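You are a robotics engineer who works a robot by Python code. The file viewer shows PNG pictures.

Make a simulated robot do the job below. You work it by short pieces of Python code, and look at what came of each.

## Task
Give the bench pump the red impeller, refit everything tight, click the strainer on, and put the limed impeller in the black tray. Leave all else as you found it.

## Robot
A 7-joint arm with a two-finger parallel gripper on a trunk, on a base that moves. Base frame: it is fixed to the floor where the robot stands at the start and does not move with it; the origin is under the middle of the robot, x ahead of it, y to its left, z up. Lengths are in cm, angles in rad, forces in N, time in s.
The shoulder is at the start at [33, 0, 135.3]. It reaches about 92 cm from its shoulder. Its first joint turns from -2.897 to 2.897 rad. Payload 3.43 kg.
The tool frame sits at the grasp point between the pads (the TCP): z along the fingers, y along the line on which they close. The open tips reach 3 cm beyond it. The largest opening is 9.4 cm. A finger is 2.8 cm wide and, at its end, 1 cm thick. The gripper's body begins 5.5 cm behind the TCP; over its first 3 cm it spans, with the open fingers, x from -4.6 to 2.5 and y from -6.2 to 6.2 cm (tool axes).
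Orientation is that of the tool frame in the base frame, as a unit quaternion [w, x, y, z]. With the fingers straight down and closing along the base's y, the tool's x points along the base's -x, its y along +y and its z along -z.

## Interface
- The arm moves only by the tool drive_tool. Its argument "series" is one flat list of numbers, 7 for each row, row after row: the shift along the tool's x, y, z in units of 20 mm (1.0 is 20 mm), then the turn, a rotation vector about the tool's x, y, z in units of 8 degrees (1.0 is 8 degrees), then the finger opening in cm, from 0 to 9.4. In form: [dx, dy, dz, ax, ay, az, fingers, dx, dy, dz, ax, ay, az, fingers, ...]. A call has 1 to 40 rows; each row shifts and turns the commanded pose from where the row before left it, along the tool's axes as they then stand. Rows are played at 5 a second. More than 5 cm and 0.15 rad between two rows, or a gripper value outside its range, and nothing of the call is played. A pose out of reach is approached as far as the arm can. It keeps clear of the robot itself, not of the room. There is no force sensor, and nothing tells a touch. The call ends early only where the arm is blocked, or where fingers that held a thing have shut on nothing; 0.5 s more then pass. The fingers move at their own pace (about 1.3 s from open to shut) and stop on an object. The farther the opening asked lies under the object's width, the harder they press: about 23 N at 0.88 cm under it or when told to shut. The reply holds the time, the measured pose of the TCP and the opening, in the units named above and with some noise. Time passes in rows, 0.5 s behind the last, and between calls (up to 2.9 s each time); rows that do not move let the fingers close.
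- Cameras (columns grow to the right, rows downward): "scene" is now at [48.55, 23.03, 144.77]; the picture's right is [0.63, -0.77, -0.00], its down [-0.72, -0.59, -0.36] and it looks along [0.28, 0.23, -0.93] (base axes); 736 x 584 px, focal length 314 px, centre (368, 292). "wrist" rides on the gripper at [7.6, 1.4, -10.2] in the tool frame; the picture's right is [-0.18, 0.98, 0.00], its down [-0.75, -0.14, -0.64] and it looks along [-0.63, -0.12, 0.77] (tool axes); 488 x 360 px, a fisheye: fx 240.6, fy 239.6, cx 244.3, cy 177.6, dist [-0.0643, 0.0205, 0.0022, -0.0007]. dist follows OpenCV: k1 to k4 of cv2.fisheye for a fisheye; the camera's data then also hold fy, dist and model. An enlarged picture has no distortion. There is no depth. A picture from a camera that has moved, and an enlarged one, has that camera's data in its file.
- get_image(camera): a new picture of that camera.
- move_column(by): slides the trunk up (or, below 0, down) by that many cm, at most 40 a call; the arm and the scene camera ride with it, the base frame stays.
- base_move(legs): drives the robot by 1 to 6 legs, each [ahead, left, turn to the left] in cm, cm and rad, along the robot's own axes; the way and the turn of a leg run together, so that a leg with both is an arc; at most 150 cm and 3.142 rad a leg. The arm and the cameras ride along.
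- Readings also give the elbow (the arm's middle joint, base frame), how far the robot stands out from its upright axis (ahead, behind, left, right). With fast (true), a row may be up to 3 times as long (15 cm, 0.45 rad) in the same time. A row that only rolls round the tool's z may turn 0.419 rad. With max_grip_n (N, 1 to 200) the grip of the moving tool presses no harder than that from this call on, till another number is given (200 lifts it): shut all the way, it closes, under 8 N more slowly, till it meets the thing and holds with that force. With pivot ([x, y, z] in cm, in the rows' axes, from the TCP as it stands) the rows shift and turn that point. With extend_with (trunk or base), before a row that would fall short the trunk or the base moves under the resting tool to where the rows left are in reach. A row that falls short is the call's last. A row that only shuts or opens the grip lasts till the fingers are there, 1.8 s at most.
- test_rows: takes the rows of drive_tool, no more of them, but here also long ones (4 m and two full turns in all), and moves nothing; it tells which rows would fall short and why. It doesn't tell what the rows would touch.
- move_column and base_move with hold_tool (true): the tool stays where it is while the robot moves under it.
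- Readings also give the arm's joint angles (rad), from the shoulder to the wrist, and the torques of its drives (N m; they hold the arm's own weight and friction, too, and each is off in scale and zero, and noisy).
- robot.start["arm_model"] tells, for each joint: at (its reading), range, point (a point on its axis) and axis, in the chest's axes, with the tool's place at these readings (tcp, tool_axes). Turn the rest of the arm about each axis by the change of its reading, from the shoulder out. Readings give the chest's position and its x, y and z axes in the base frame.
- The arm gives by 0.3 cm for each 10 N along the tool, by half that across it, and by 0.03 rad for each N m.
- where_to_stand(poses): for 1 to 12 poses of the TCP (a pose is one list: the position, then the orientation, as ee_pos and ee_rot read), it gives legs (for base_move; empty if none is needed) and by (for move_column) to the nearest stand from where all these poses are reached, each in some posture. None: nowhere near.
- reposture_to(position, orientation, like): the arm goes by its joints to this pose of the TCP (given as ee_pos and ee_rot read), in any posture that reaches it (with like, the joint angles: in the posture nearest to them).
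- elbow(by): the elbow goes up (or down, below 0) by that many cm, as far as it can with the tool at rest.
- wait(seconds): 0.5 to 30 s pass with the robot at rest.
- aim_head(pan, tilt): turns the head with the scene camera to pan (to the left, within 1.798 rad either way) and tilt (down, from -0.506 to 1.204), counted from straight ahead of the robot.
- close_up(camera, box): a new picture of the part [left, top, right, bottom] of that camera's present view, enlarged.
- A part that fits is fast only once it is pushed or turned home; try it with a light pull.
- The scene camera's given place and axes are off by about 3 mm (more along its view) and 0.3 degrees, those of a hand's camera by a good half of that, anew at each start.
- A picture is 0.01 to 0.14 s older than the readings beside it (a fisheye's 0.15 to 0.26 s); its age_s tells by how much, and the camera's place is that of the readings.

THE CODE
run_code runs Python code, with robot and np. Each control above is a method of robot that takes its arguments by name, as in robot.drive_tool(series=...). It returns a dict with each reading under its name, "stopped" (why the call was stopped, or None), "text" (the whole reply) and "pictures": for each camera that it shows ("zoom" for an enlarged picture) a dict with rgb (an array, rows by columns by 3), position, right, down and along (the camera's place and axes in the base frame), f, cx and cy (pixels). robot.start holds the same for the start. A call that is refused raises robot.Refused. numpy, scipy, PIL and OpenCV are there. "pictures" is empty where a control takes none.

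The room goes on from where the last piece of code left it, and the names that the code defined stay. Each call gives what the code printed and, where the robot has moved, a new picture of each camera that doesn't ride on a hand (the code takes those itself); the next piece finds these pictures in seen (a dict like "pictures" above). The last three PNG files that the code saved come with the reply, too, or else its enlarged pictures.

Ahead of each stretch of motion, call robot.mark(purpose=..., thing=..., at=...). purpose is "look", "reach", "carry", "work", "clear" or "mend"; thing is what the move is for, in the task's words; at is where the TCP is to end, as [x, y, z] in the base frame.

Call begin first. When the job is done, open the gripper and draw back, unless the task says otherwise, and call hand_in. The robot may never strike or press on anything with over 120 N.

Request:
begin()

```text
The code runs in /workdir/runs/start0.
time_s: 0.0
ee_pos: [72.82, -9.65, 111.62]
ee_rot: [0.0, 0.0, 1.0, 0.0]
finger_gap: 9.4
joint angles: [1.206, 1.531, -1.625, 1.918, -1.627, 1.534, -2.428]
joint torques: [-2.02, 15.67, 9.68, 0.37, 0.87, 0.25, 0.25]
elbow: [49.81, -33.24, 133.61]
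trunk travel left (down, up): [-54.8, 6.2]
robot x, y, heading: [0.3, -0.02, 0.002]
stands out: [81.7, 45.0, 29.0, 40.4]
chest position: [32.95, -0.02, 135.21]
chest axes: [[1.0, 0.0, -0.0002], [0.0, 1.0, 0.0001], [0.0002, -0.0001, 1.0]]
head pan, tilt: [0.686, 1.201]
at 0 s; pictures: scene
```

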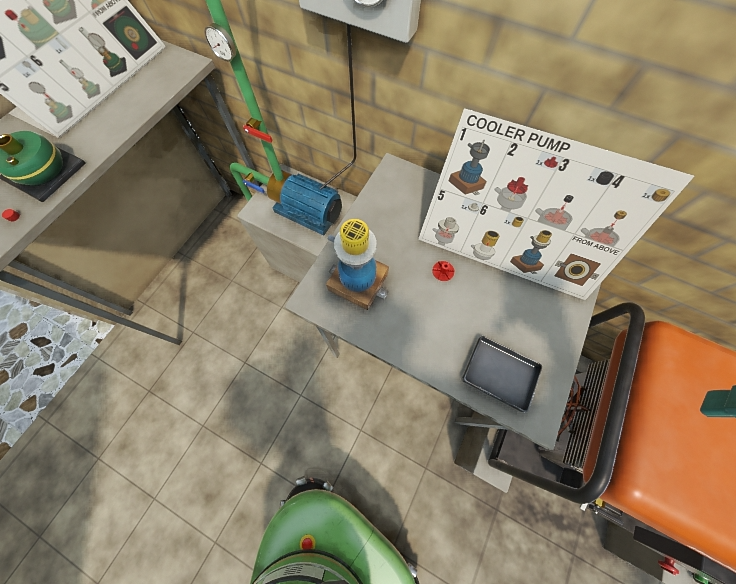

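```python
from PIL import Image
import cv2
print(robot.start.keys())
print(robot.start["arm_model"])
def save(p,name):
    Image.fromarray(np.asarray(p['rgb']).astype(np.uint8)).save(name)
def zoom(cam,box,name):
    r=robot.close_up(camera=cam,box=box)
    p=r['pictures']['zoom']; save(p,name); return p
z1=zoom('scene',[410,100,700,310],'a.png')
z2=zoom('scene',[310,205,410,315],'b.png')
print({k:v for k,v in z1.items() if k!='rgb'}, z1['rgb'].shape)
print({k:v for k,v in robot.start['pictures']['scene'].items() if k!='rgb'})
w=robot.get_image(camera='wrist')['pictures']['wrist']; save(w,'c.png')
print({k:v for k,v in w.items() if k!='rgb'})
```

```text
dict_keys(['stopped', 'text', 'time_s', 'ee_pos', 'ee_rot', 'finger_gap', 'joint angles', 'joint torques', 'elbow', 'trunk travel left (down, up)', 'robot x, y, heading', 'stands out', 'chest position', 'chest axes', 'head pan, tilt', 'pictures', 'arm_model'])
{'at': [1.20567, 1.53065, -1.62473, 1.91829, -1.627, 1.53397, -2.42705], 'range': [[-2.86234, 2.86234], [-1.15192, 2.16421], [-2.56563, 2.56563], [0.03491, 2.56563], [-2.86234, 2.86234], [-2.00713, 2.00713], [-3.00197, 3.00197]], 'point': [[-0.03, 0.01, 10.03], [-0.02, 0.01, 0.03], [3.95, -10.38, -0.42], [16.71, -33.27, -1.66], [27.1, -29.21, -2.26], [39.76, -9.68, -3.08], [39.76, -9.68, -10.08]], 'axis': [[0.0002, -0.0001, -1.0], [-0.9341, -0.357, -0.0002], [0.3568, -0.9333, -0.0401], [0.0644, -0.0182, 0.9978], [0.7548, 0.6549, -0.0368], [-0.6553, 0.7553, -0.0002], [0.0002, -0.0001, -1.0]], 'slides': [False, False, False, False, False, False, False], 'tcp': [39.76, -9.68, -23.58], 'tool_axes': [[-1.0, -0.0001, -0.0002], [-0.0001, 1.0, -0.0001], [0.0002, -0.0001, -1.0]]}
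{'position': array([ 48.55,  23.03, 144.77]), 'right': array([ 6.338e-01, -7.735e-01, -2.000e-04]), 'down': array([-0.721 , -0.5907, -0.3623]), 'along': array([ 0.2801,  0.2297, -0.9321]), 'f': 797.6, 'cx': -106.6, 'cy': 512.8, 'age_s': 0.084} (584, 736, 3)
{'position': array([ 48.55,  23.03, 144.77]), 'right': array([ 6.338e-01, -7.735e-01, -2.000e-04]), 'down': array([-0.721 , -0.5907, -0.3623]), 'along': array([ 0.2801,  0.2297, -0.9321]), 'f': 314.3, 'cx': 368.0, 'cy': 292.0, 'age_s': 0.084}
{'position': array([ 65.19,  -8.32, 121.87]), 'right': array([0.1841, 0.9829, 0.0014]), 'down': array([ 0.7535, -0.142 ,  0.642 ]), 'along': array([ 0.6312, -0.1171, -0.7667]), 'f': 240.6, 'cx': 244.3, 'cy': 177.6, 'fy': 239.6, 'dist': array([-0.0643,  0.0205,  0.0022, -0.0007]), 'model': 'fisheye', 'age_s': 0.221}
at 0 s; pictures: a.png, b.png, c.png
```

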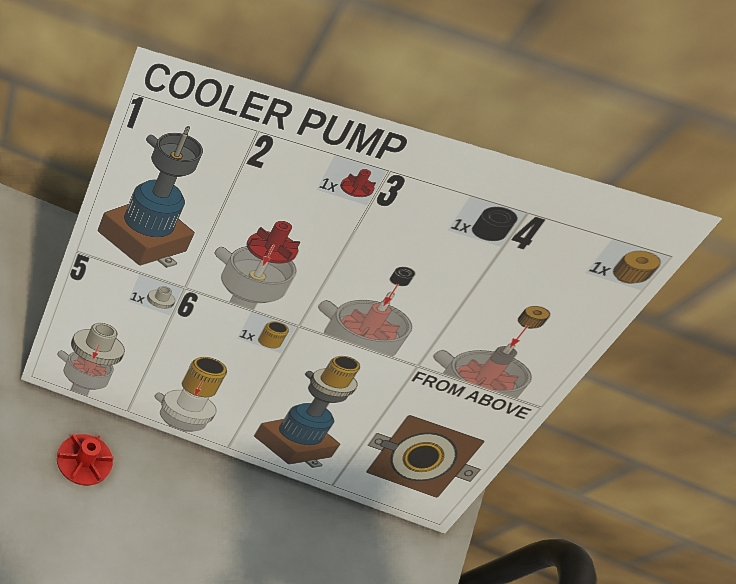

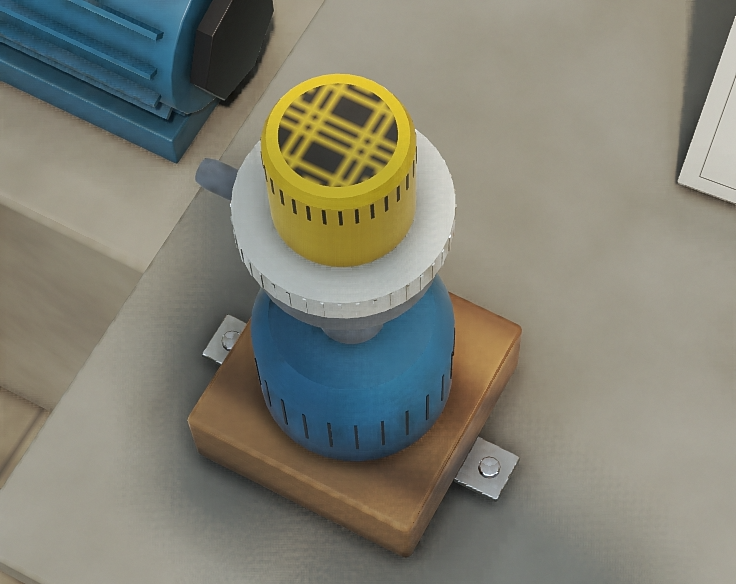

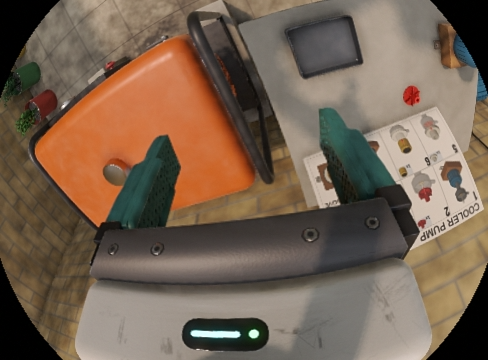

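```python
za=zoom('scene',[425,115,555,215],'a.png')
zb=zoom('scene',[530,150,680,260],'b.png')
zc=zoom('scene',[415,185,555,290],'c.png')
```

```text
at 0 s; pictures: a.png, b.png, c.png
```

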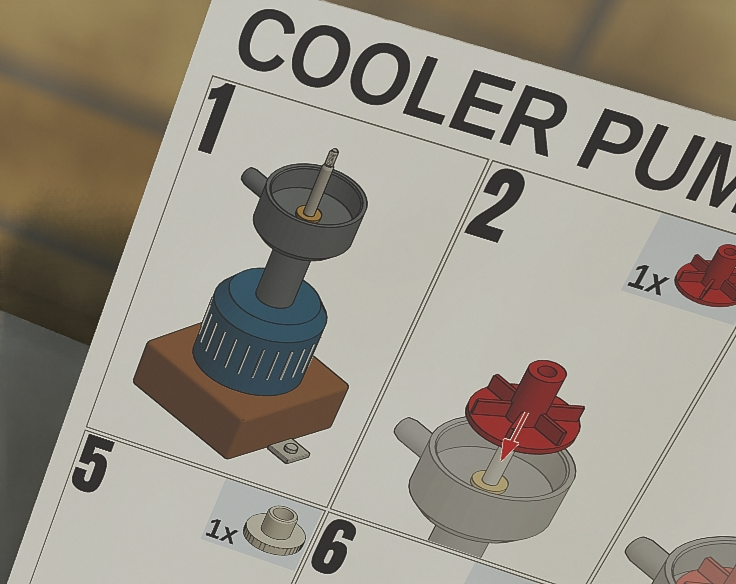

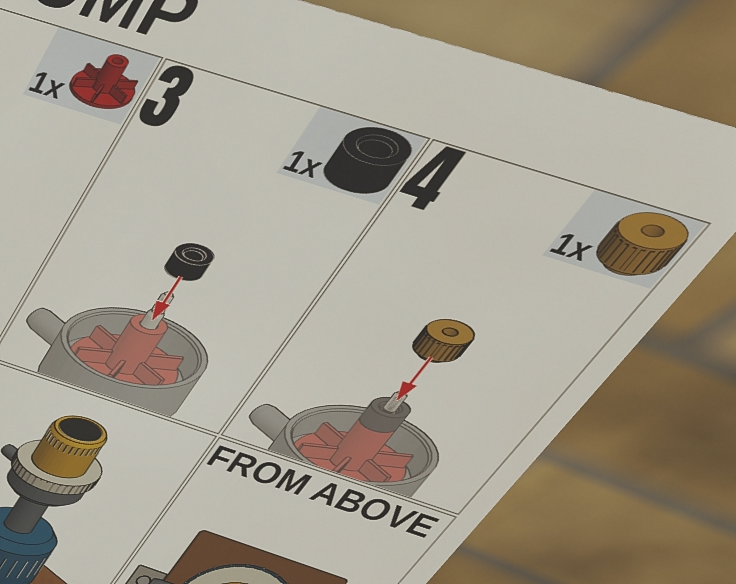

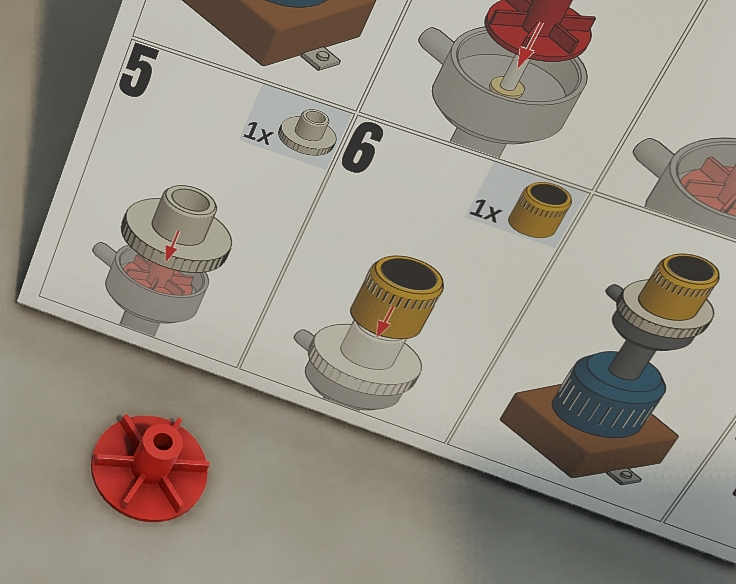

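```python
from scipy.spatial.transform import Rotation as Rot
def ray(p,u,v):
    if p.get('model')=='fisheye':
        K=np.array([[p['f'],0,p['cx']],[0,p['fy'],p['cy']],[0,0,1.]])
        x,y=cv2.fisheye.undistortPoints(np.array([[[u,v]]],float),K,np.array(p['dist'],float)).ravel()
    else:
        x,y=(u-p['cx'])/p['f'],(v-p['cy'])/p.get('fy',p['f'])
    d=x*np.array(p['right'])+y*np.array(p['down'])+np.array(p['along'])
    return np.array(p['position'],float), d/np.linalg.norm(d)
def proj(p,X):
    X=np.atleast_2d(np.array(X,float))-np.array(p['position'])
    c=np.stack([X@np.array(p['right']),X@np.array(p['down']),X@np.array(p['along'])],1)
    if p.get('model')=='fisheye':
        r=np.hypot(c[:,0],c[:,1]); th=np.arctan2(r,c[:,2]); k=p['dist']
        td=th*(1+k[0]*th**2+k[1]*th**4+k[2]*th**6+k[3]*th**8)
        return np.stack([p['cx']+p['f']*td*c[:,0]/r,p['cy']+p['fy']*td*c[:,1]/r],1)
    return np.stack([p['cx']+p['f']*c[:,0]/c[:,2],p['cy']+p.get('fy',p['f'])*c[:,1]/c[:,2]],1)
def onz(p,u,v,z):
    o,d=ray(p,u,v); return o+d*(z-o[2])/d[2]
def tri(*obs):
    A=np.zeros((3,3));b=np.zeros(3);rs=[]
    for p,u,v in obs:
        o,d=ray(p,u,v);M=np.eye(3)-np.outer(d,d);A+=M;b+=M@o;rs.append((o,M))
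    X=np.linalg.solve(A,b)
    return X.round(2),[round(float(np.linalg.norm(M@(X-o))),2) for o,M in rs]
w0=w
wa=zoom('wrist',[380,10,488,120],'a.png')
wb=zoom('wrist',[270,0,390,90],'b.png')
sb=zoom('scene',[440,320,570,430],'c.png')
for q in (wa,wb): print({k:v for k,v in q.items() if k!='rgb'},q['rgb'].shape)
```

```text
{'position': array([ 65.19,  -8.32, 121.87]), 'right': array([0.1841, 0.9829, 0.0014]), 'down': array([ 0.7535, -0.142 ,  0.642 ]), 'along': array([ 0.6312, -0.1171, -0.7667]), 'f': 262.3, 'cx': -74.6, 'cy': 562.2, 'age_s': 0.221} (488, 488, 3)
{'position': array([ 65.19,  -8.32, 121.87]), 'right': array([0.1841, 0.9829, 0.0014]), 'down': array([ 0.7535, -0.142 ,  0.642 ]), 'along': array([ 0.6312, -0.1171, -0.7667]), 'f': 560.4, 'cx': -63.7, 'cy': 690.1, 'age_s': 0.221} (488, 488, 3)
at 0 s; pictures: a.png, b.png, c.png
```

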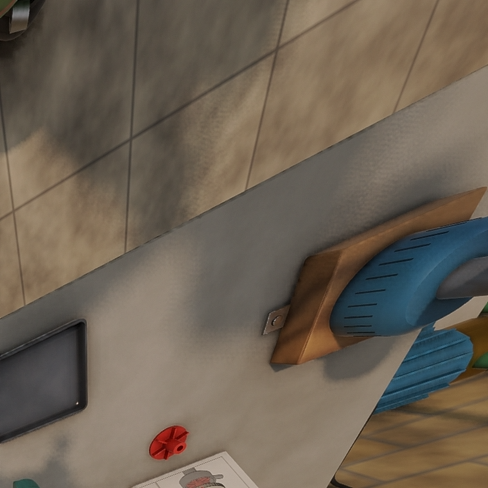

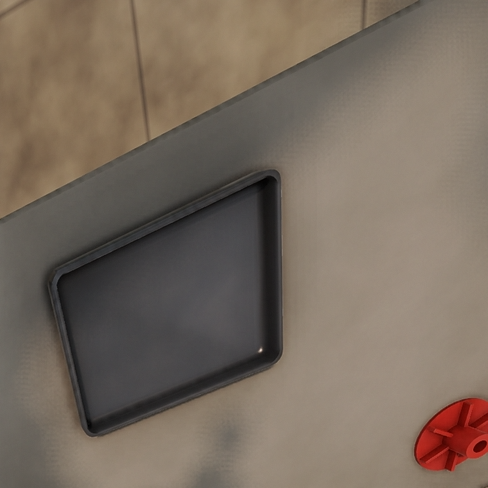

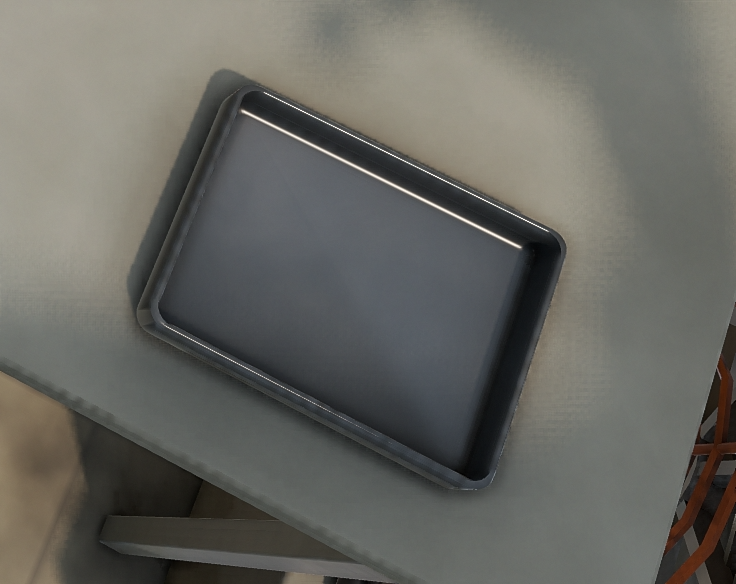

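```python
print('bolt',tri((z2,489,466),(wa,276,320)))
print('red hub top',tri((zc,161,440),(wb,480.5,445)))
print('red disc',tri((zc,150,468),(wb,455,433)))
print('tray c',tri((sb,243,87),(wb,278,363)),tri((sb,140,325),(wb,278,171)),tri((sb,565,236),(wb,89,434)),tri((sb,487,487),(wb,49,272)))
print('wood',tri((z2,522,329),(wa,298,363)),tri((z2,411,535),(wa,340,252)))
s0=robot.start['pictures']['scene']
ra=zoom('scene',[425,253,461,289],'a.png')
rb=zoom('wrist',[397,80,427,110],'b.png')
sc=zoom('scene',[325,212,385,272],'c.png')
```

```text
bolt (array([71.47, 37.31, 75.24]), [0.05, 0.05])
red hub top (array([85.44, 29.57, 77.81]), [0.02, 0.02])
red disc (array([85.27, 29.4 , 75.3 ]), [0.05, 0.05])
tray c (array([76.93, 13.89, 76.85]), [0.25, 0.25]) (array([66.37, 11.97, 76.56]), [0.36, 0.36]) (array([79.41,  0.77, 77.27]), [0.04, 0.04]) (array([69.12, -1.55, 77.02]), [0.12, 0.12])
wood (array([76.27, 39.47, 78.75]), [0.04, 0.04]) (array([66.01, 37.28, 78.52]), [0.07, 0.07])
at 0 s; pictures: a.png, b.png, c.png
```

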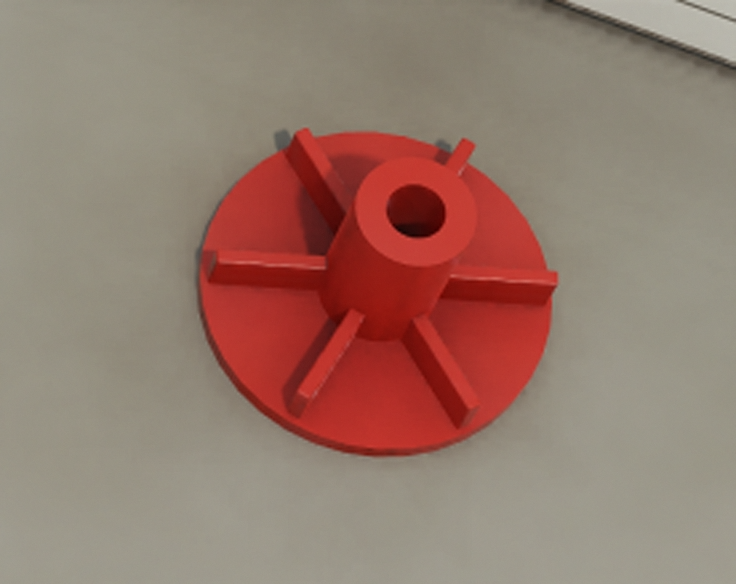

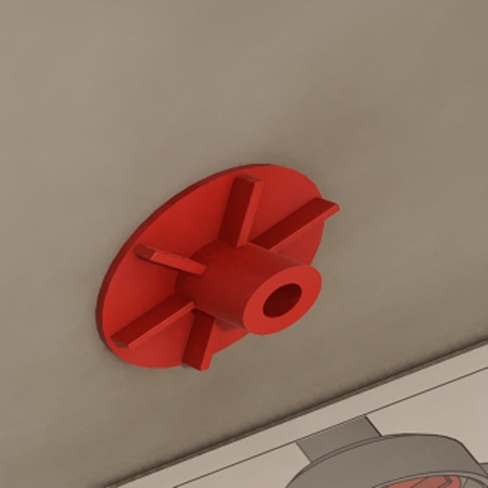

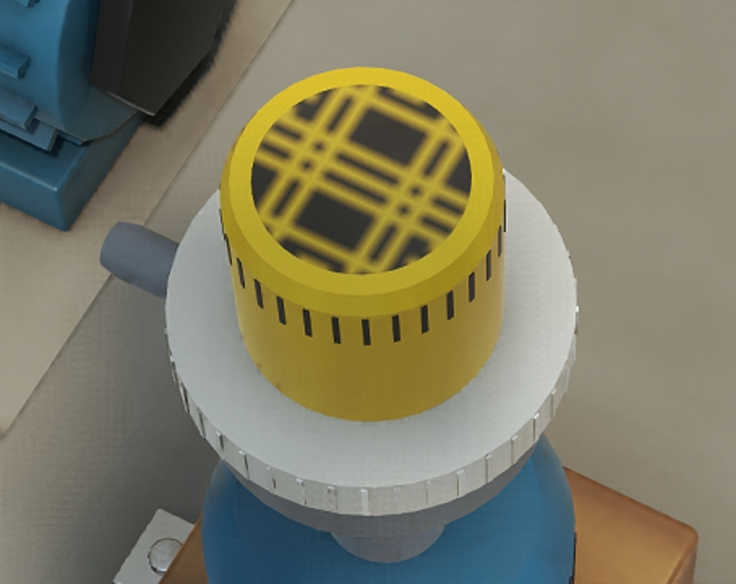

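```python
print('red hub',tri((ra,416,211),(rb,282.5,300)))
b1=onz(z2,489,466,75.24); b2=onz(z2,231,339,75.24); print(b1,b2,(b1+b2)/2)
wc=[onz(z2,*uv,78.65) for uv in [(522,329),(411,535),(187,420)]]; print(wc,(wc[0]+wc[2])/2)
C=(b1+b2)/2
def onaxis(p,u,v,c):
    o,d=ray(p,u,v); t=((np.array(c[:2])-o[:2])@d[:2])/(d[:2]@d[:2]); X=o+t*d
    return X.round(2), round(float((X-o)@np.array(p['along'])/p['f']),5)
X,s=onaxis(sc,361,178,C); print('strainer top',X,s,'dark d',s*(471-251),'top d',s*(490-234),'outer',s*(504-220))
X,s=onaxis(sc,371,300,C); print('cover top',X,s,'d',s*(577-165))
for n,uv in dict(fl=(286,306),bl=(386,153),fr=(553,452),card_l=(419,239),card_r=(585,300)).items(): print(n,onz(s0,*uv,74.8))
s=(np.array([85.4,29.5,77.8])-ra['position'])@ra['along']/ra['f']; print('hub d',s*121,'bore',s*59,'disc',s*1.03*352)
print(tri((s0,464,108),(w0,486,209)),tri((s0,419,239),(w0,438,106)),tri((s0,585,300),(w0,304,158)))
```

```text
red hub (array([85.43, 29.46, 77.91]), [0.02, 0.02])
[71.51397102 37.3279166  75.24      ] [68.90259132 50.40117945 75.24      ] [70.20828117 43.86454802 75.24      ]
[array([76.35773747, 39.50483448, 78.65      ]), array([65.89679213, 37.2301852 , 78.65      ]), array([63.83113346, 47.96994706, 78.65      ])] [70.09443546 43.73739077 78.65      ]
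strainer top [70.2  43.88 97.47] 0.01796 dark d 3.9512 top d 4.59776 outer 5.10064
cover top [70.21 43.86 93.16] 0.01927 d 7.93924
fl [54.64737779 52.93056952 74.8       ]
bl [106.13548842  63.51722466  74.8       ]
fr [66.47859584 -9.94794608 74.8       ]
card_l [89.07820668 39.40087267 74.8       ]
card_r [100.52534606  -0.70638455  74.8       ]
hub d 1.7861987274535152 bore 0.8709564042955157 disc 5.352100914260714
(array([101.87,  43.23, 101.9 ]), [0.01, 0.01]) (array([87.91, 38.96, 76.6 ]), [0.11, 0.11]) (array([99.43, -0.22, 76.22]), [0.03, 0.03])
at 0 s; pictures: none, as the robot has not moved
```

```python
fa=zoom('wrist',[90,80,420,260],'a.png')
fb=zoom('wrist',[290,90,410,210],'b.png')
fc=zoom('wrist',[95,120,205,240],'c.png')
def Rq(q): return Rot.from_quat([q[1],q[2],q[3],q[0]])
def Qr(R): q=R.as_quat(); return [q[3],q[0],q[1],q[2]]
R0=Rq([0,0,1,0])
def Ry(yaw): return Rot.from_euler('z',yaw)*R0
for yaw in (0,0.8,1.57,-1.57,3.1):
    r=robot.where_to_stand(poses=[[70.2,43.9,z]+Qr(Ry(yaw)) for z in (94,108)]+[[85.4,29.5,79]+Qr(Ry(yaw)),[73,6,79]+Qr(Ry(yaw))])
    print(yaw,r['text'])
for q in (fa,fb,fc): print({k:v for k,v in q.items() if k!='rgb'},q['rgb'].shape)
```

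```text
0 legs: [[7.5, 7.5, 0.0]]
by: -10.0
0.8 legs: [[7.5, 7.5, 0.0]]
by: -10.0
1.57 legs: [[7.5, 7.5, 0.0]]
by: -10.0
-1.57 legs: [[7.5, 7.5, 0.0]]
by: -10.0
3.1 legs: [[7.5, 7.5, 0.0]]
by: -10.0
{'position': array([ 65.19,  -8.32, 121.87]), 'right': array([0.1841, 0.9829, 0.0014]), 'down': array([ 0.7535, -0.142 ,  0.642 ]), 'along': array([ 0.6312, -0.1171, -0.7667]), 'f': 260.6, 'cx': 219.4, 'cy': 257.3, 'age_s': 0.221} (488, 488, 3)
{'position': array([ 65.19,  -8.32, 121.87]), 'right': array([0.1841, 0.9829, 0.0014]), 'down': array([ 0.7535, -0.142 ,  0.642 ]), 'along': array([ 0.6312, -0.1171, -0.7667]), 'f': 671.4, 'cx': -130.1, 'cy': 350.9, 'age_s': 0.221} (488, 488, 3)
{'position': array([ 65.19,  -8.32, 121.87]), 'right': array([0.1841, 0.9829, 0.0014]), 'down': array([ 0.7535, -0.142 ,  0.642 ]), 'along': array([ 0.6312, -0.1171, -0.7667]), 'f': 794.8, 'cx': 612.5, 'cy': 233.5, 'age_s': 0.221} (488, 488, 3)
at 0 s; pictures: scene, a.png, b.png, c.png
```

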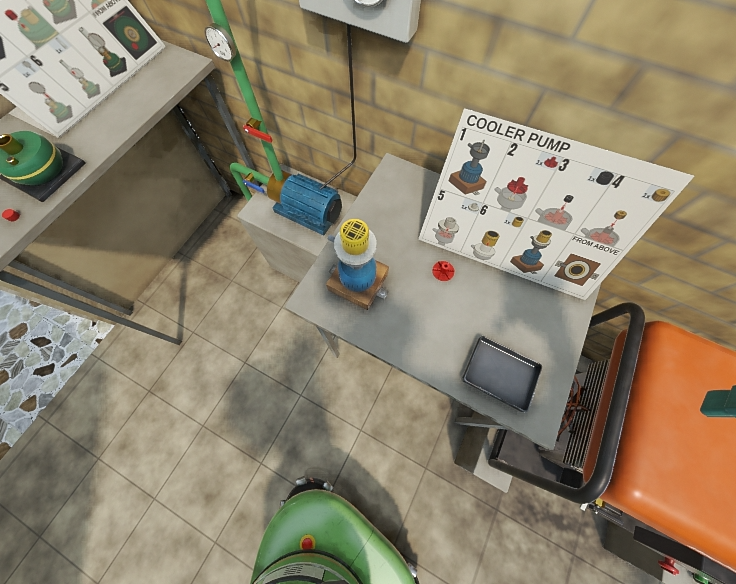

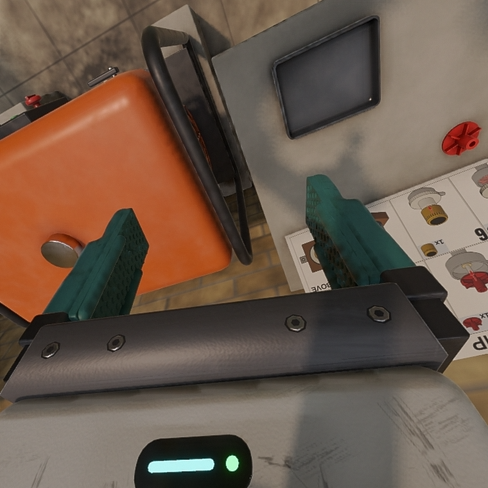

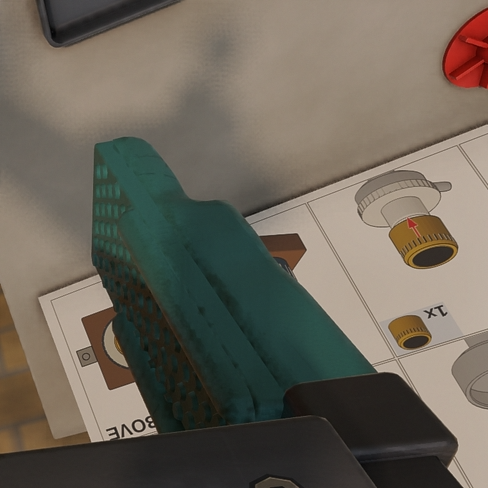

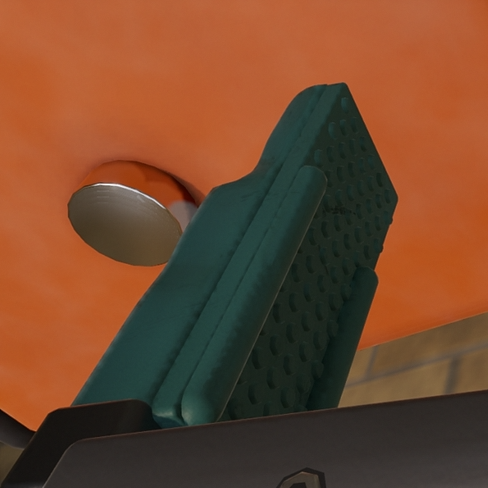

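```python
T0=np.array([72.82,-9.65,111.62])
def ony_tool(p,u,v,y,T,R):
    o,d=ray(p,u,v); o=R.inv().apply(o-T); d=R.inv().apply(d); return (o+d*(y-o[1])/d[1]).round(2)
print('tipR',[ony_tool(fb,*uv,4.7,T0,R0) for uv in [(95,144),(92,262),(125,210),(113,320)]])
print('tipL',[ony_tool(fc,*uv,-4.7,T0,R0) for uv in [(345,83),(398,197),(325,178),(377,275)]])
class S: pass
st=S(); st.p=T0.copy(); st.yaw=0.0; st.g=9.4; st.log=[]
def yaw_of(q,near):
    M=(Rq(q)*R0.inv()).as_matrix(); y=np.arctan2(M[1,0],M[0,0]); return y+2*np.pi*round((near-y)/(2*np.pi))
def rep(r,tag=''):
    st.r=r; st.log.append((tag,st.p.copy(),st.yaw,{k:v for k,v in r.items() if k!='pictures'}))
    z=Rq(r['ee_rot']).apply([0,0,1])
    print(tag,'t',r['time_s'],'stop',r['stopped'],'| cmd',st.p.round(2),round(st.yaw,3),'| err',(np.array(r['ee_pos'])-st.p).round(2),round(yaw_of(r['ee_rot'],st.yaw)-st.yaw,3),'tilt',z[:2].round(4),'gap',r['finger_gap'],'\n    q',r['joint angles'],'tq',r['joint torques'])
def rows_of(poses):
    rows=[];p=st.p.copy();y=st.yaw
    for P,Y,G in poses:
        d=Ry(y).inv().apply(np.array(P)-p)/2.0
        rows+=[float(d[0]),float(d[1]),float(d[2]),0.,0.,float(-(Y-y)/np.radians(8)),float(G)]
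        p=np.array(P,float);y=Y
    return rows
def play(poses,tag='',**kw):
    for i in range(0,len(poses),40):
        ch=poses[i:i+40]
        r=robot.drive_tool(series=rows_of(ch),**kw)
        st.p=np.array(ch[-1][0],float);st.yaw=ch[-1][1];st.g=ch[-1][2]
        rep(r,tag)
        if r['stopped']: print(r['text']); raise RuntimeError('stopped')
    return r
def plan(wps,v=4.0,w=0.14,sm=2.5):
    # wps: (pos,yaw,grip[,cm per row]); corners are rounded by smoothing over sm rows
    K=[np.r_[st.p,st.yaw,st.g]];t=[0.]
    for wp in wps:
        k=np.r_[np.array(wp[0],float),K[-1][3] if wp[1] is None else wp[1],K[-1][4] if wp[2] is None else wp[2]]
        vv=wp[3] if len(wp)>3 else v
        t.append(t[-1]+max(np.linalg.norm(k[:3]-K[-1][:3])/vv,abs(k[3]-K[-1][3])/w,1e-3));K.append(k)
    K=np.array(K);n=int(np.ceil(t[-1]+sm-1e-6));t=np.array(t)*(n-sm)/t[-1]
    out=[]
    for i in range(1,n+1):
        tt=np.linspace(i-sm,i,41);k=np.array([np.interp(tt,t,K[:,j]).mean() for j in range(5)])
        out.append((k[:3],k[3],min(9.4,max(0,k[4]))))
    return out
def go(wps,tag='',v=4.0,w=0.14,sm=2.5,**kw): return play(plan(wps,v,w,sm),tag,**kw)
def grip(g,tag='grip',**kw): return play([(st.p,st.yaw,g)],tag,**kw)
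AX=np.array([70.2,43.87]); YW=-2.37
robot.mark(purpose='reach',thing='strainer',at=[70.2,43.87,97.0])
r=robot.move_column(by=-18,hold_tool=True); rep(r,'col'); print(r['text'])
pl=plan([([*AX,106],YW,7.5),([*AX,102.5],YW,7.5,2.0)])
print(len(pl),robot.test_rows(series=rows_of(pl))['text'])
```

```text
tipR [array([1.57, 4.7 , 2.43]), array([-1.17,  4.7 ,  2.4 ]), array([1.23, 4.7 , 0.36]), array([-1.48,  4.7 ,  0.68])]
tipL [array([ 1.52, -4.7 ,  2.48]), array([-1.14, -4.7 ,  2.53]), array([ 0.96, -4.7 ,  0.33]), array([-1.3 , -4.7 ,  0.39])]
col t 2.4 stop None | cmd [ 72.82  -9.65 111.62] 0.0 | err [ 0.01 -0.09  0.08] 0.0 tilt [0. 0.] gap 9.4 
    q [1.206, 1.56, -1.548, 1.922, -1.573, 1.595, -2.426] tq [-1.86, 15.87, 9.79, 0.26, 0.9, 0.26, 0.22]
time_s: 2.4
ee_pos: [72.83, -9.74, 111.7]
ee_rot: [0.0, 0.0, 1.0, 0.0]
finger_gap: 9.4
joint angles: [1.206, 1.56, -1.548, 1.922, -1.573, 1.595, -2.426]
joint torques: [-1.86, 15.87, 9.79, 0.26, 0.9, 0.26, 0.22]
elbow: [49.76, -33.41, 131.69]
out of reach, approached as far as the arm can: row 1
trunk travel left (down, up): [-51.3, 9.7]
robot x, y, heading: [0.3, -0.02, 0.002]
stands out: [81.7, 45.0, 29.0, 40.5]
chest position: [33.01, 0.03, 131.92]
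chest axes: [[1.0, 0.0, -0.0002], [0.0, 1.0, 0.0001], [0.0002, -0.0001, 1.0]]
head pan, tilt: [0.686, 1.201]
22 every row is in reach
at 2 s; pictures: scene
```

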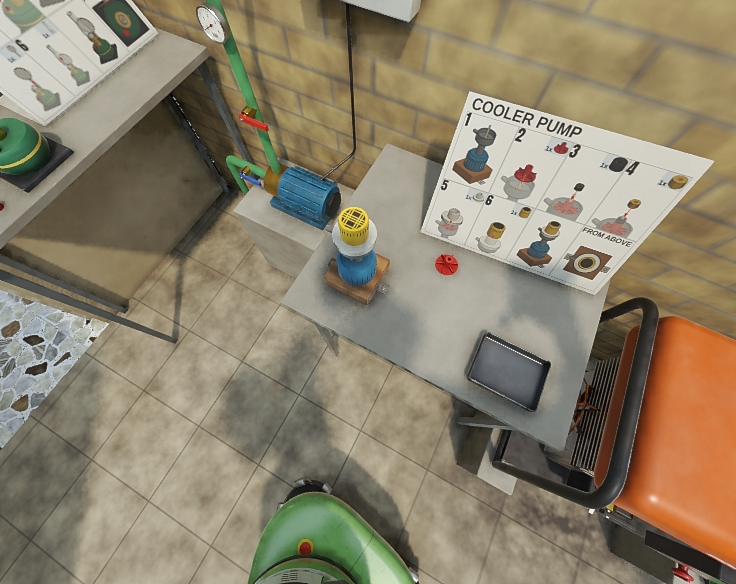

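```python
def test(wps):
    pl=plan(wps)
    if len(pl)>40: pl=pl[1::2]+[pl[-1]]
    print(len(pl),robot.test_rows(series=rows_of(pl[:40]))['text'])
test([([*AX,120],YW,7.5)])
test([([72.8,-9.7,126],0,7.5)])
test([([*AX,106],0,7.5),([85.4,29.5,95],0,7.5),([85.4,29.5,79],0,7.5)])
test([([72,25,78],-1,7.5)])
for i in range(5):
    r=robot.get_image(camera='wrist'); print({k:v for k,v in r.items() if k!='pictures'})
```

```text
20 every row is in reach
7 every row is in reach
26 every row is in reach
15 every row is in reach
{'stopped': None, 'text': 'taken', 'taken': ''}
{'stopped': None, 'text': 'taken', 'taken': ''}
{'stopped': None, 'text': 'taken', 'taken': ''}
{'stopped': None, 'text': 'taken', 'taken': ''}
{'stopped': None, 'text': 'taken', 'taken': ''}
at 2 s; pictures: scene
```

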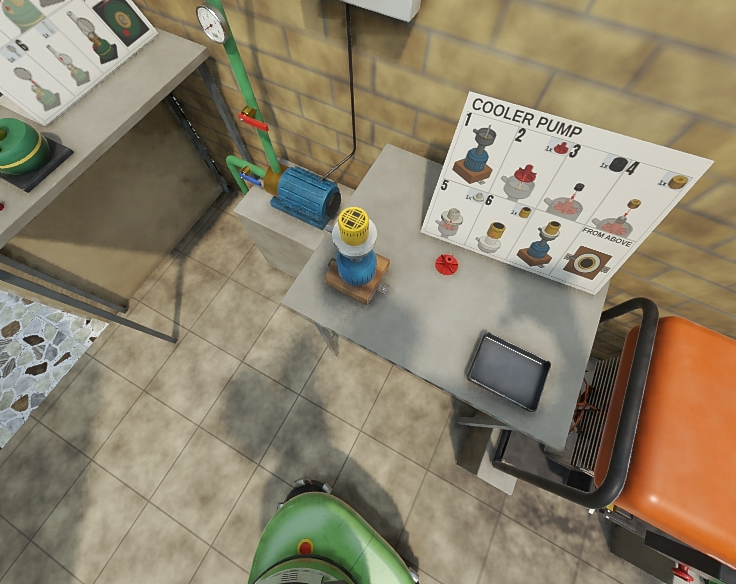

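```python
robot.mark(purpose='reach',thing='strainer',at=[70.2,43.87,97.0])
r=go([([*AX,115],YW,7.5)],'over')
print(r['chest position'])
r=robot.move_column(by=-13); st.p[2]-=13; rep(r,'col'); print(r['text'])
def zoomat(cam,X,half,name=None):
    p=robot.get_image(camera=cam)['pictures'][cam]
    u,v=proj(p,X)[0]; H,W=p['rgb'].shape[:2]
    hx=half*(736/584 if cam=='scene' else 1)
    box=[max(0,u-hx),max(0,v-half),min(W,u+hx),min(H,v+half)]
    q=robot.close_up(camera=cam,box=[int(round(b)) for b in box])['pictures']['zoom']
    if name: save(q,name)
    return q
w1=zoomat('wrist',[*AX,95],80,'a.png'); s1=zoomat('scene',[*AX,97],48,'b.png')
save(robot.get_image(camera='wrist')['pictures']['wrist'],'c.png')
```

```text
over t 7.0 stop None | cmd [ 70.2   43.87 115.  ] -2.37 | err [ 0.04 -0.14  0.16] 0.002 tilt [-0.0003 -0.0045] gap 7.39 
    q [-0.194, 1.651, -1.588, 1.25, -1.491, 1.583, 0.668] tq [-1.41, 21.24, 9.95, -0.28, 0.8, 0.14, 0.17]
[33.06, 0.04, 132.09]
col t 9.1 stop None | cmd [ 70.2   43.87 102.  ] -2.37 | err [-0.07 -0.26  0.19] 0.004 tilt [-0.0011 -0.0026] gap 7.39 
    q [-0.192, 1.649, -1.573, 1.25, -1.496, 1.595, 0.667] tq [-1.89, 20.6, 9.47, -0.48, 0.77, 0.12, 0.23]
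time_s: 9.1
ee_pos: [70.13, 43.61, 102.19]
ee_rot: [0.001, 0.926, 0.378, -0.001]
finger_gap: 7.39
joint angles: [-0.192, 1.649, -1.573, 1.25, -1.496, 1.595, 0.667]
joint torques: [-1.89, 20.6, 9.47, -0.48, 0.77, 0.12, 0.23]
elbow: [68.87, 10.87, 121.8]
trunk travel left (down, up): [-38.3, 22.7]
robot x, y, heading: [0.3, -0.02, 0.002]
stands out: [80.6, 45.0, 50.3, 29.0]
chest position: [33.0, 0.09, 118.76]
chest axes: [[1.0, 0.0, -0.0002], [0.0, 1.0, -0.0001], [0.0002, 0.0001, 1.0]]
head pan, tilt: [0.686, 1.201]
at 9 s; pictures: scene, a.png, b.png, c.png
```

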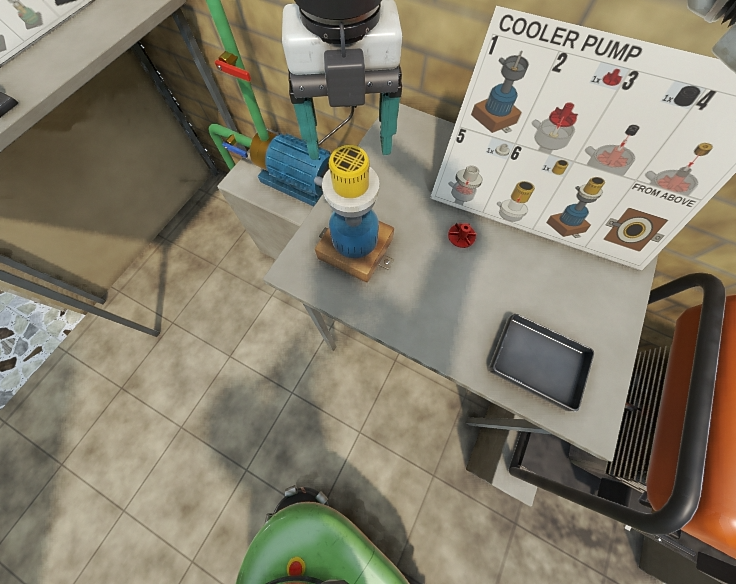

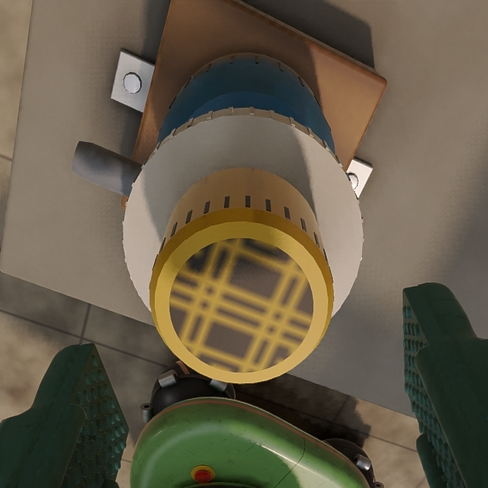

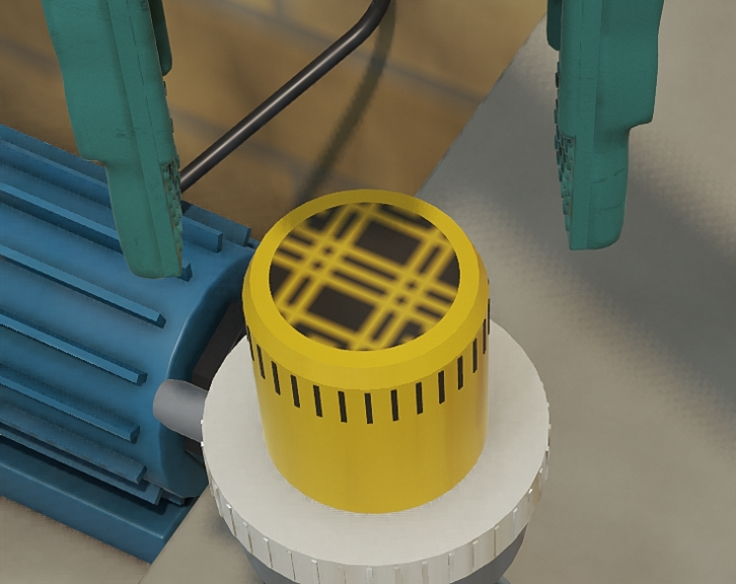

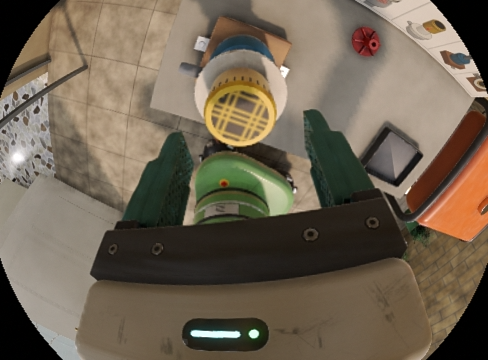

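```python
from scipy.optimize import least_squares
from scipy.ndimage import map_coordinates, gaussian_filter
def circ(c,r,a0=0,a1=360,n=72):
    a=np.radians(np.linspace(a0,a1,n,endpoint=False)); return np.stack([c[0]+r*np.cos(a),c[1]+r*np.sin(a),np.full(n,c[2])],1)
def overlay(p,name,circles=(),pts=(),uv=None,scale=2):
    im=cv2.resize(np.ascontiguousarray(p['rgb']).astype(np.uint8),None,fx=scale,fy=scale,interpolation=cv2.INTER_CUBIC)
    f=lambda u,v:(int(round((u+.5)*scale-.5)),int(round((v+.5)*scale-.5)))
    for c,r in circles:
        for u,v in proj(p,circ(c,r,n=48)): cv2.circle(im,f(u,v),1,(0,255,255),-1)
    for X in pts:
        u,v=proj(p,X)[0]; cv2.drawMarker(im,f(u,v),(255,0,255),cv2.MARKER_CROSS,10,1)
    if uv is not None:
        for u,v in uv: cv2.circle(im,f(u,v),1,(255,0,0),-1)
    Image.fromarray(im).save(name)
def edges(p,c,r,a0=0,a1=360,n=72,win=6):
    img=gaussian_filter(np.asarray(p['rgb'],float),(0.8,0.8,0))
    P=proj(p,circ(c,r,a0,a1,n)); T=proj(p,circ(c,r,a0+1,a1+1,n))-P; T/=np.linalg.norm(T,axis=1)[:,None]; N=np.stack([T[:,1],-T[:,0]],1)
    s=np.arange(-win,win+.01,.25);out=[]
    for q,nn in zip(P,N):
        xy=q+s[:,None]*nn
        if xy.min()<1 or xy[:,0].max()>img.shape[1]-2 or xy[:,1].max()>img.shape[0]-2: continue
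        v=np.stack([map_coordinates(img[...,k],[xy[:,1],xy[:,0]],order=1) for k in range(3)],1)
        g=gaussian_filter(np.linalg.norm(np.gradient(v,axis=0),axis=1),2); i=g.argmax()
        if 0<i<len(s)-1: out.append(xy[i])
    return np.array(out)
def fitc(obs,c,r,fix=''):
    x0=np.r_[c,r].astype(float); free=[i for i,k in enumerate('xyzr') if k not in fix]
    rays=[ray(p,u,v) for p,uv in obs for u,v in uv]; O=np.array([a for a,b in rays]);D=np.array([b for a,b in rays])
    def f(y):
        x=x0.copy();x[free]=y; X=O+D*((x[2]-O[:,2])/D[:,2])[:,None]; return np.hypot(X[:,0]-x[0],X[:,1]-x[1])-x[3]
    s=least_squares(f,x0[free],loss='cauchy',f_scale=0.015); x=x0.copy();x[free]=s.x
    return x.round(3),round(float(np.median(abs(s.fun))),4)
X,e=tri((w1,241.5,305),(s1,365,276)); print(X,e)
ew=edges(w1,X,1.98,win=7); es=edges(s1,X,1.98,win=7)
x,e=fitc([(w1,ew),(s1,es)],X,1.98); print(x,e)
ew=edges(w1,x[:3],x[3],win=3); es=edges(s1,x[:3],x[3],win=3)
x,e=fitc([(w1,ew),(s1,es)],X,1.98); print(x,e, fitc([(w1,ew)],x[:3],x[3],'z'),fitc([(s1,es)],x[:3],x[3],'z'))
cs=[(x[:3],x[3]),([x[0],x[1],93.2],3.97),([x[0],x[1],93.2],2.55),([x[0],x[1],92.0],3.97)]
T=np.array(st.r['ee_pos']);R=Rq(st.r['ee_rot'])
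tips=[T+R.apply([a,b*3.695,c]) for a in(-1.3,1.3) for b in(-1,1) for c in (2.5,3)]
overlay(w1,'a.png',cs,tips,ew); overlay(s1,'b.png',cs,tips,es)
print('spout',tri((w1,78,158),(s1,160,402)))
```

```text
[70.39 44.13 97.05] [0.04, 0.04]
[70.33  44.064 97.168  1.99 ] 0.0133
[70.317 44.047 97.19   1.988] 0.0078 (array([70.284, 44.116, 97.19 ,  2.017]), 0.0051) (array([70.32 , 44.044, 97.19 ,  1.989]), 0.0028)
spout (array([69.01, 50.16, 90.07]), [0.02, 0.02])
at 9 s; pictures: a.png, b.png
```

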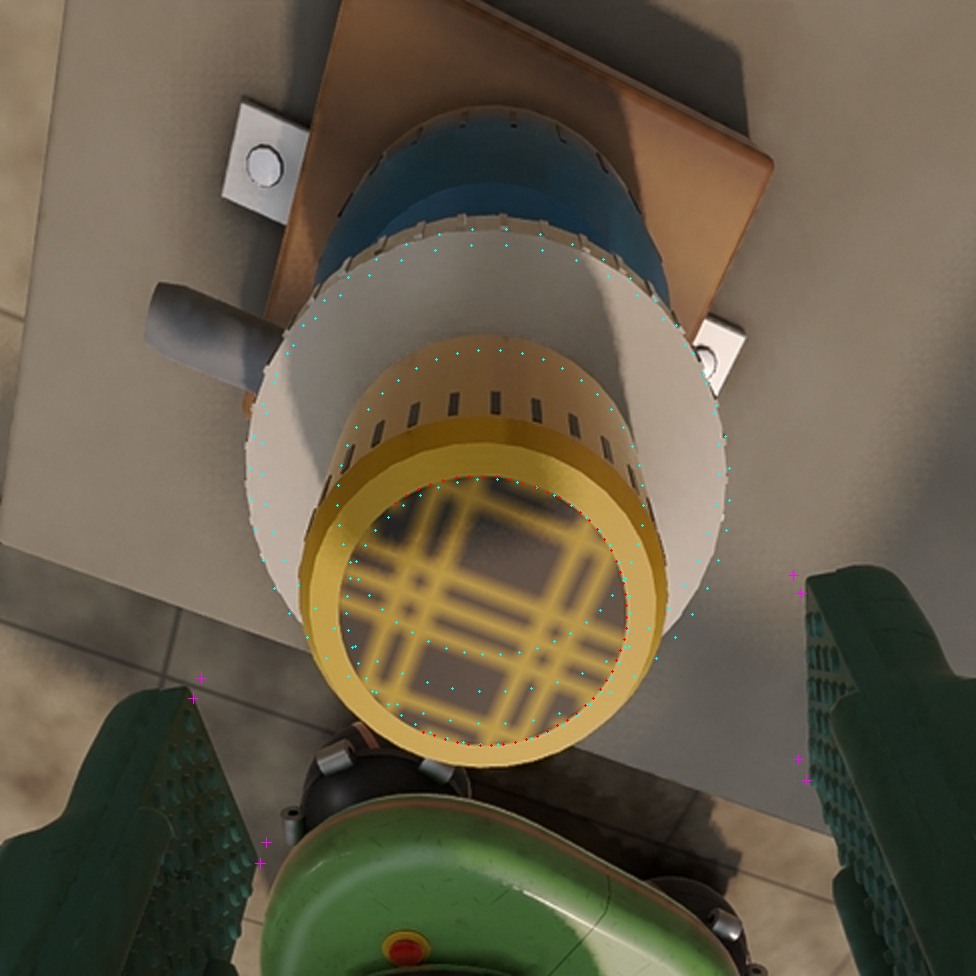

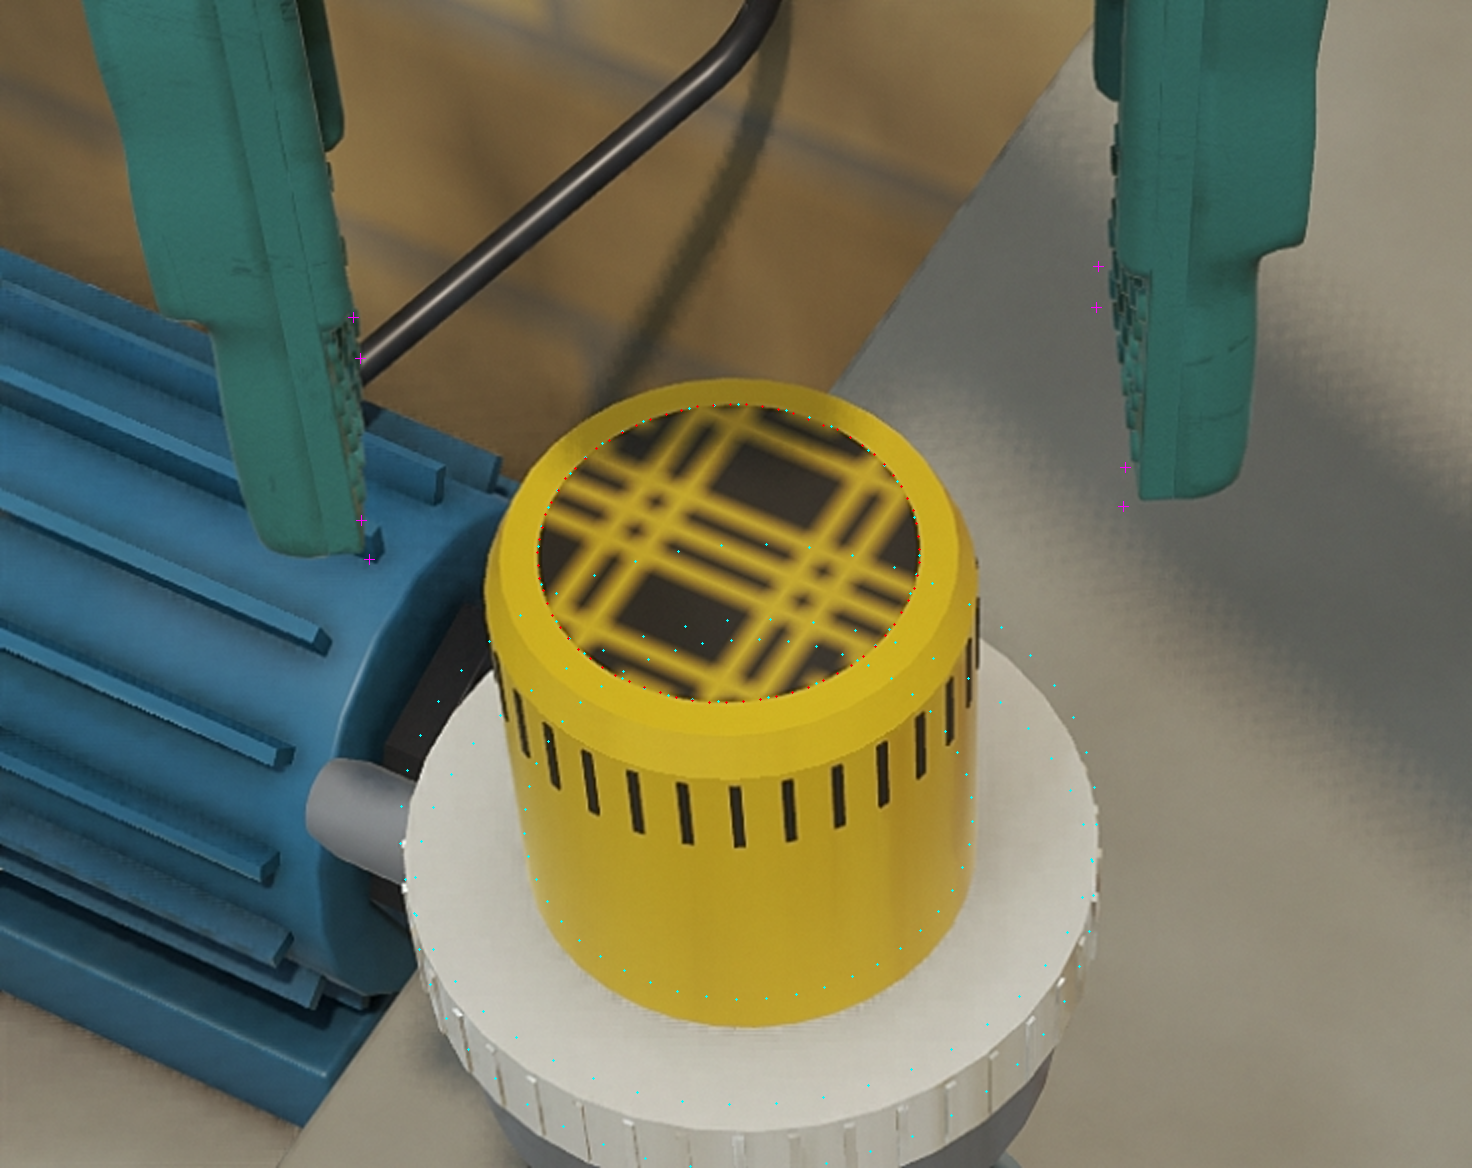

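```python
for a,b in [((129,430),(181,276)),((404,389),(570,249.5))]:
    X,e=tri((w1,*a),(s1,*b)); print(R.inv().apply(X-T).round(2),e)
for uv,y in [((93.5,344),-3.8),((129,430),-3.8),((403,289),3.8),((404,389),3.8)]: print(ony_tool(w1,*uv,y,T,R))
c=[70.31,44.07,92.75]
ew=edges(w1,c,3.95,-60,140,win=5); es=edges(s1,c,3.95,110,340,win=6)
xc,e=fitc([(w1,ew),(s1,es)],c,3.95); print('cover top',xc,e)
ew2=edges(w1,c,2.55,-10,90,win=5); es2=edges(s1,c,2.55,150,300,win=6)
xs,e=fitc([(w1,ew2),(s1,es2)],c,2.55); print('strainer bottom',xs,e)
print(fitc([(w1,ew2),(s1,es2)],c,2.55,'xy'))
cs=[(xc[:3],xc[3]),(xs[:3],xs[3]),([xc[0],xc[1],91.5],xc[3])]
s2=zoomat('scene',[*AX,91],48)
overlay(w1,'a.png',cs,[],ew); overlay(s2,'b.png',cs,[])
print(R.inv().apply(w1['position']-T), R0.inv().apply(w0['position']-T0))
print([robot.get_image(camera='wrist')['pictures']['wrist']['position'] for i in range(3)])
```

```text
[-1.43 -3.76  2.76] [0.04, 0.04]
[-1.47  3.81  2.76] [0.03, 0.03]
[ 1.33 -3.8   2.7 ]
[-1.43 -3.8   2.76]
[1.37 3.8  2.71]
[-1.54  3.8   2.87]
cover top [70.353 44.073 92.707  3.994] 0.0088
strainer bottom [70.356 44.079 92.702  2.592] 0.0082
(array([70.31 , 44.07 , 92.859,  2.67 ]), 0.0161)
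[  7.56783368   1.37578768 -10.27826355] [  7.63   1.33 -10.25]
[array([ 76.51,  47.95, 112.45]), array([ 76.51,  47.95, 112.45]), array([ 76.51,  47.95, 112.45])]
at 9 s; pictures: a.png, b.png
```

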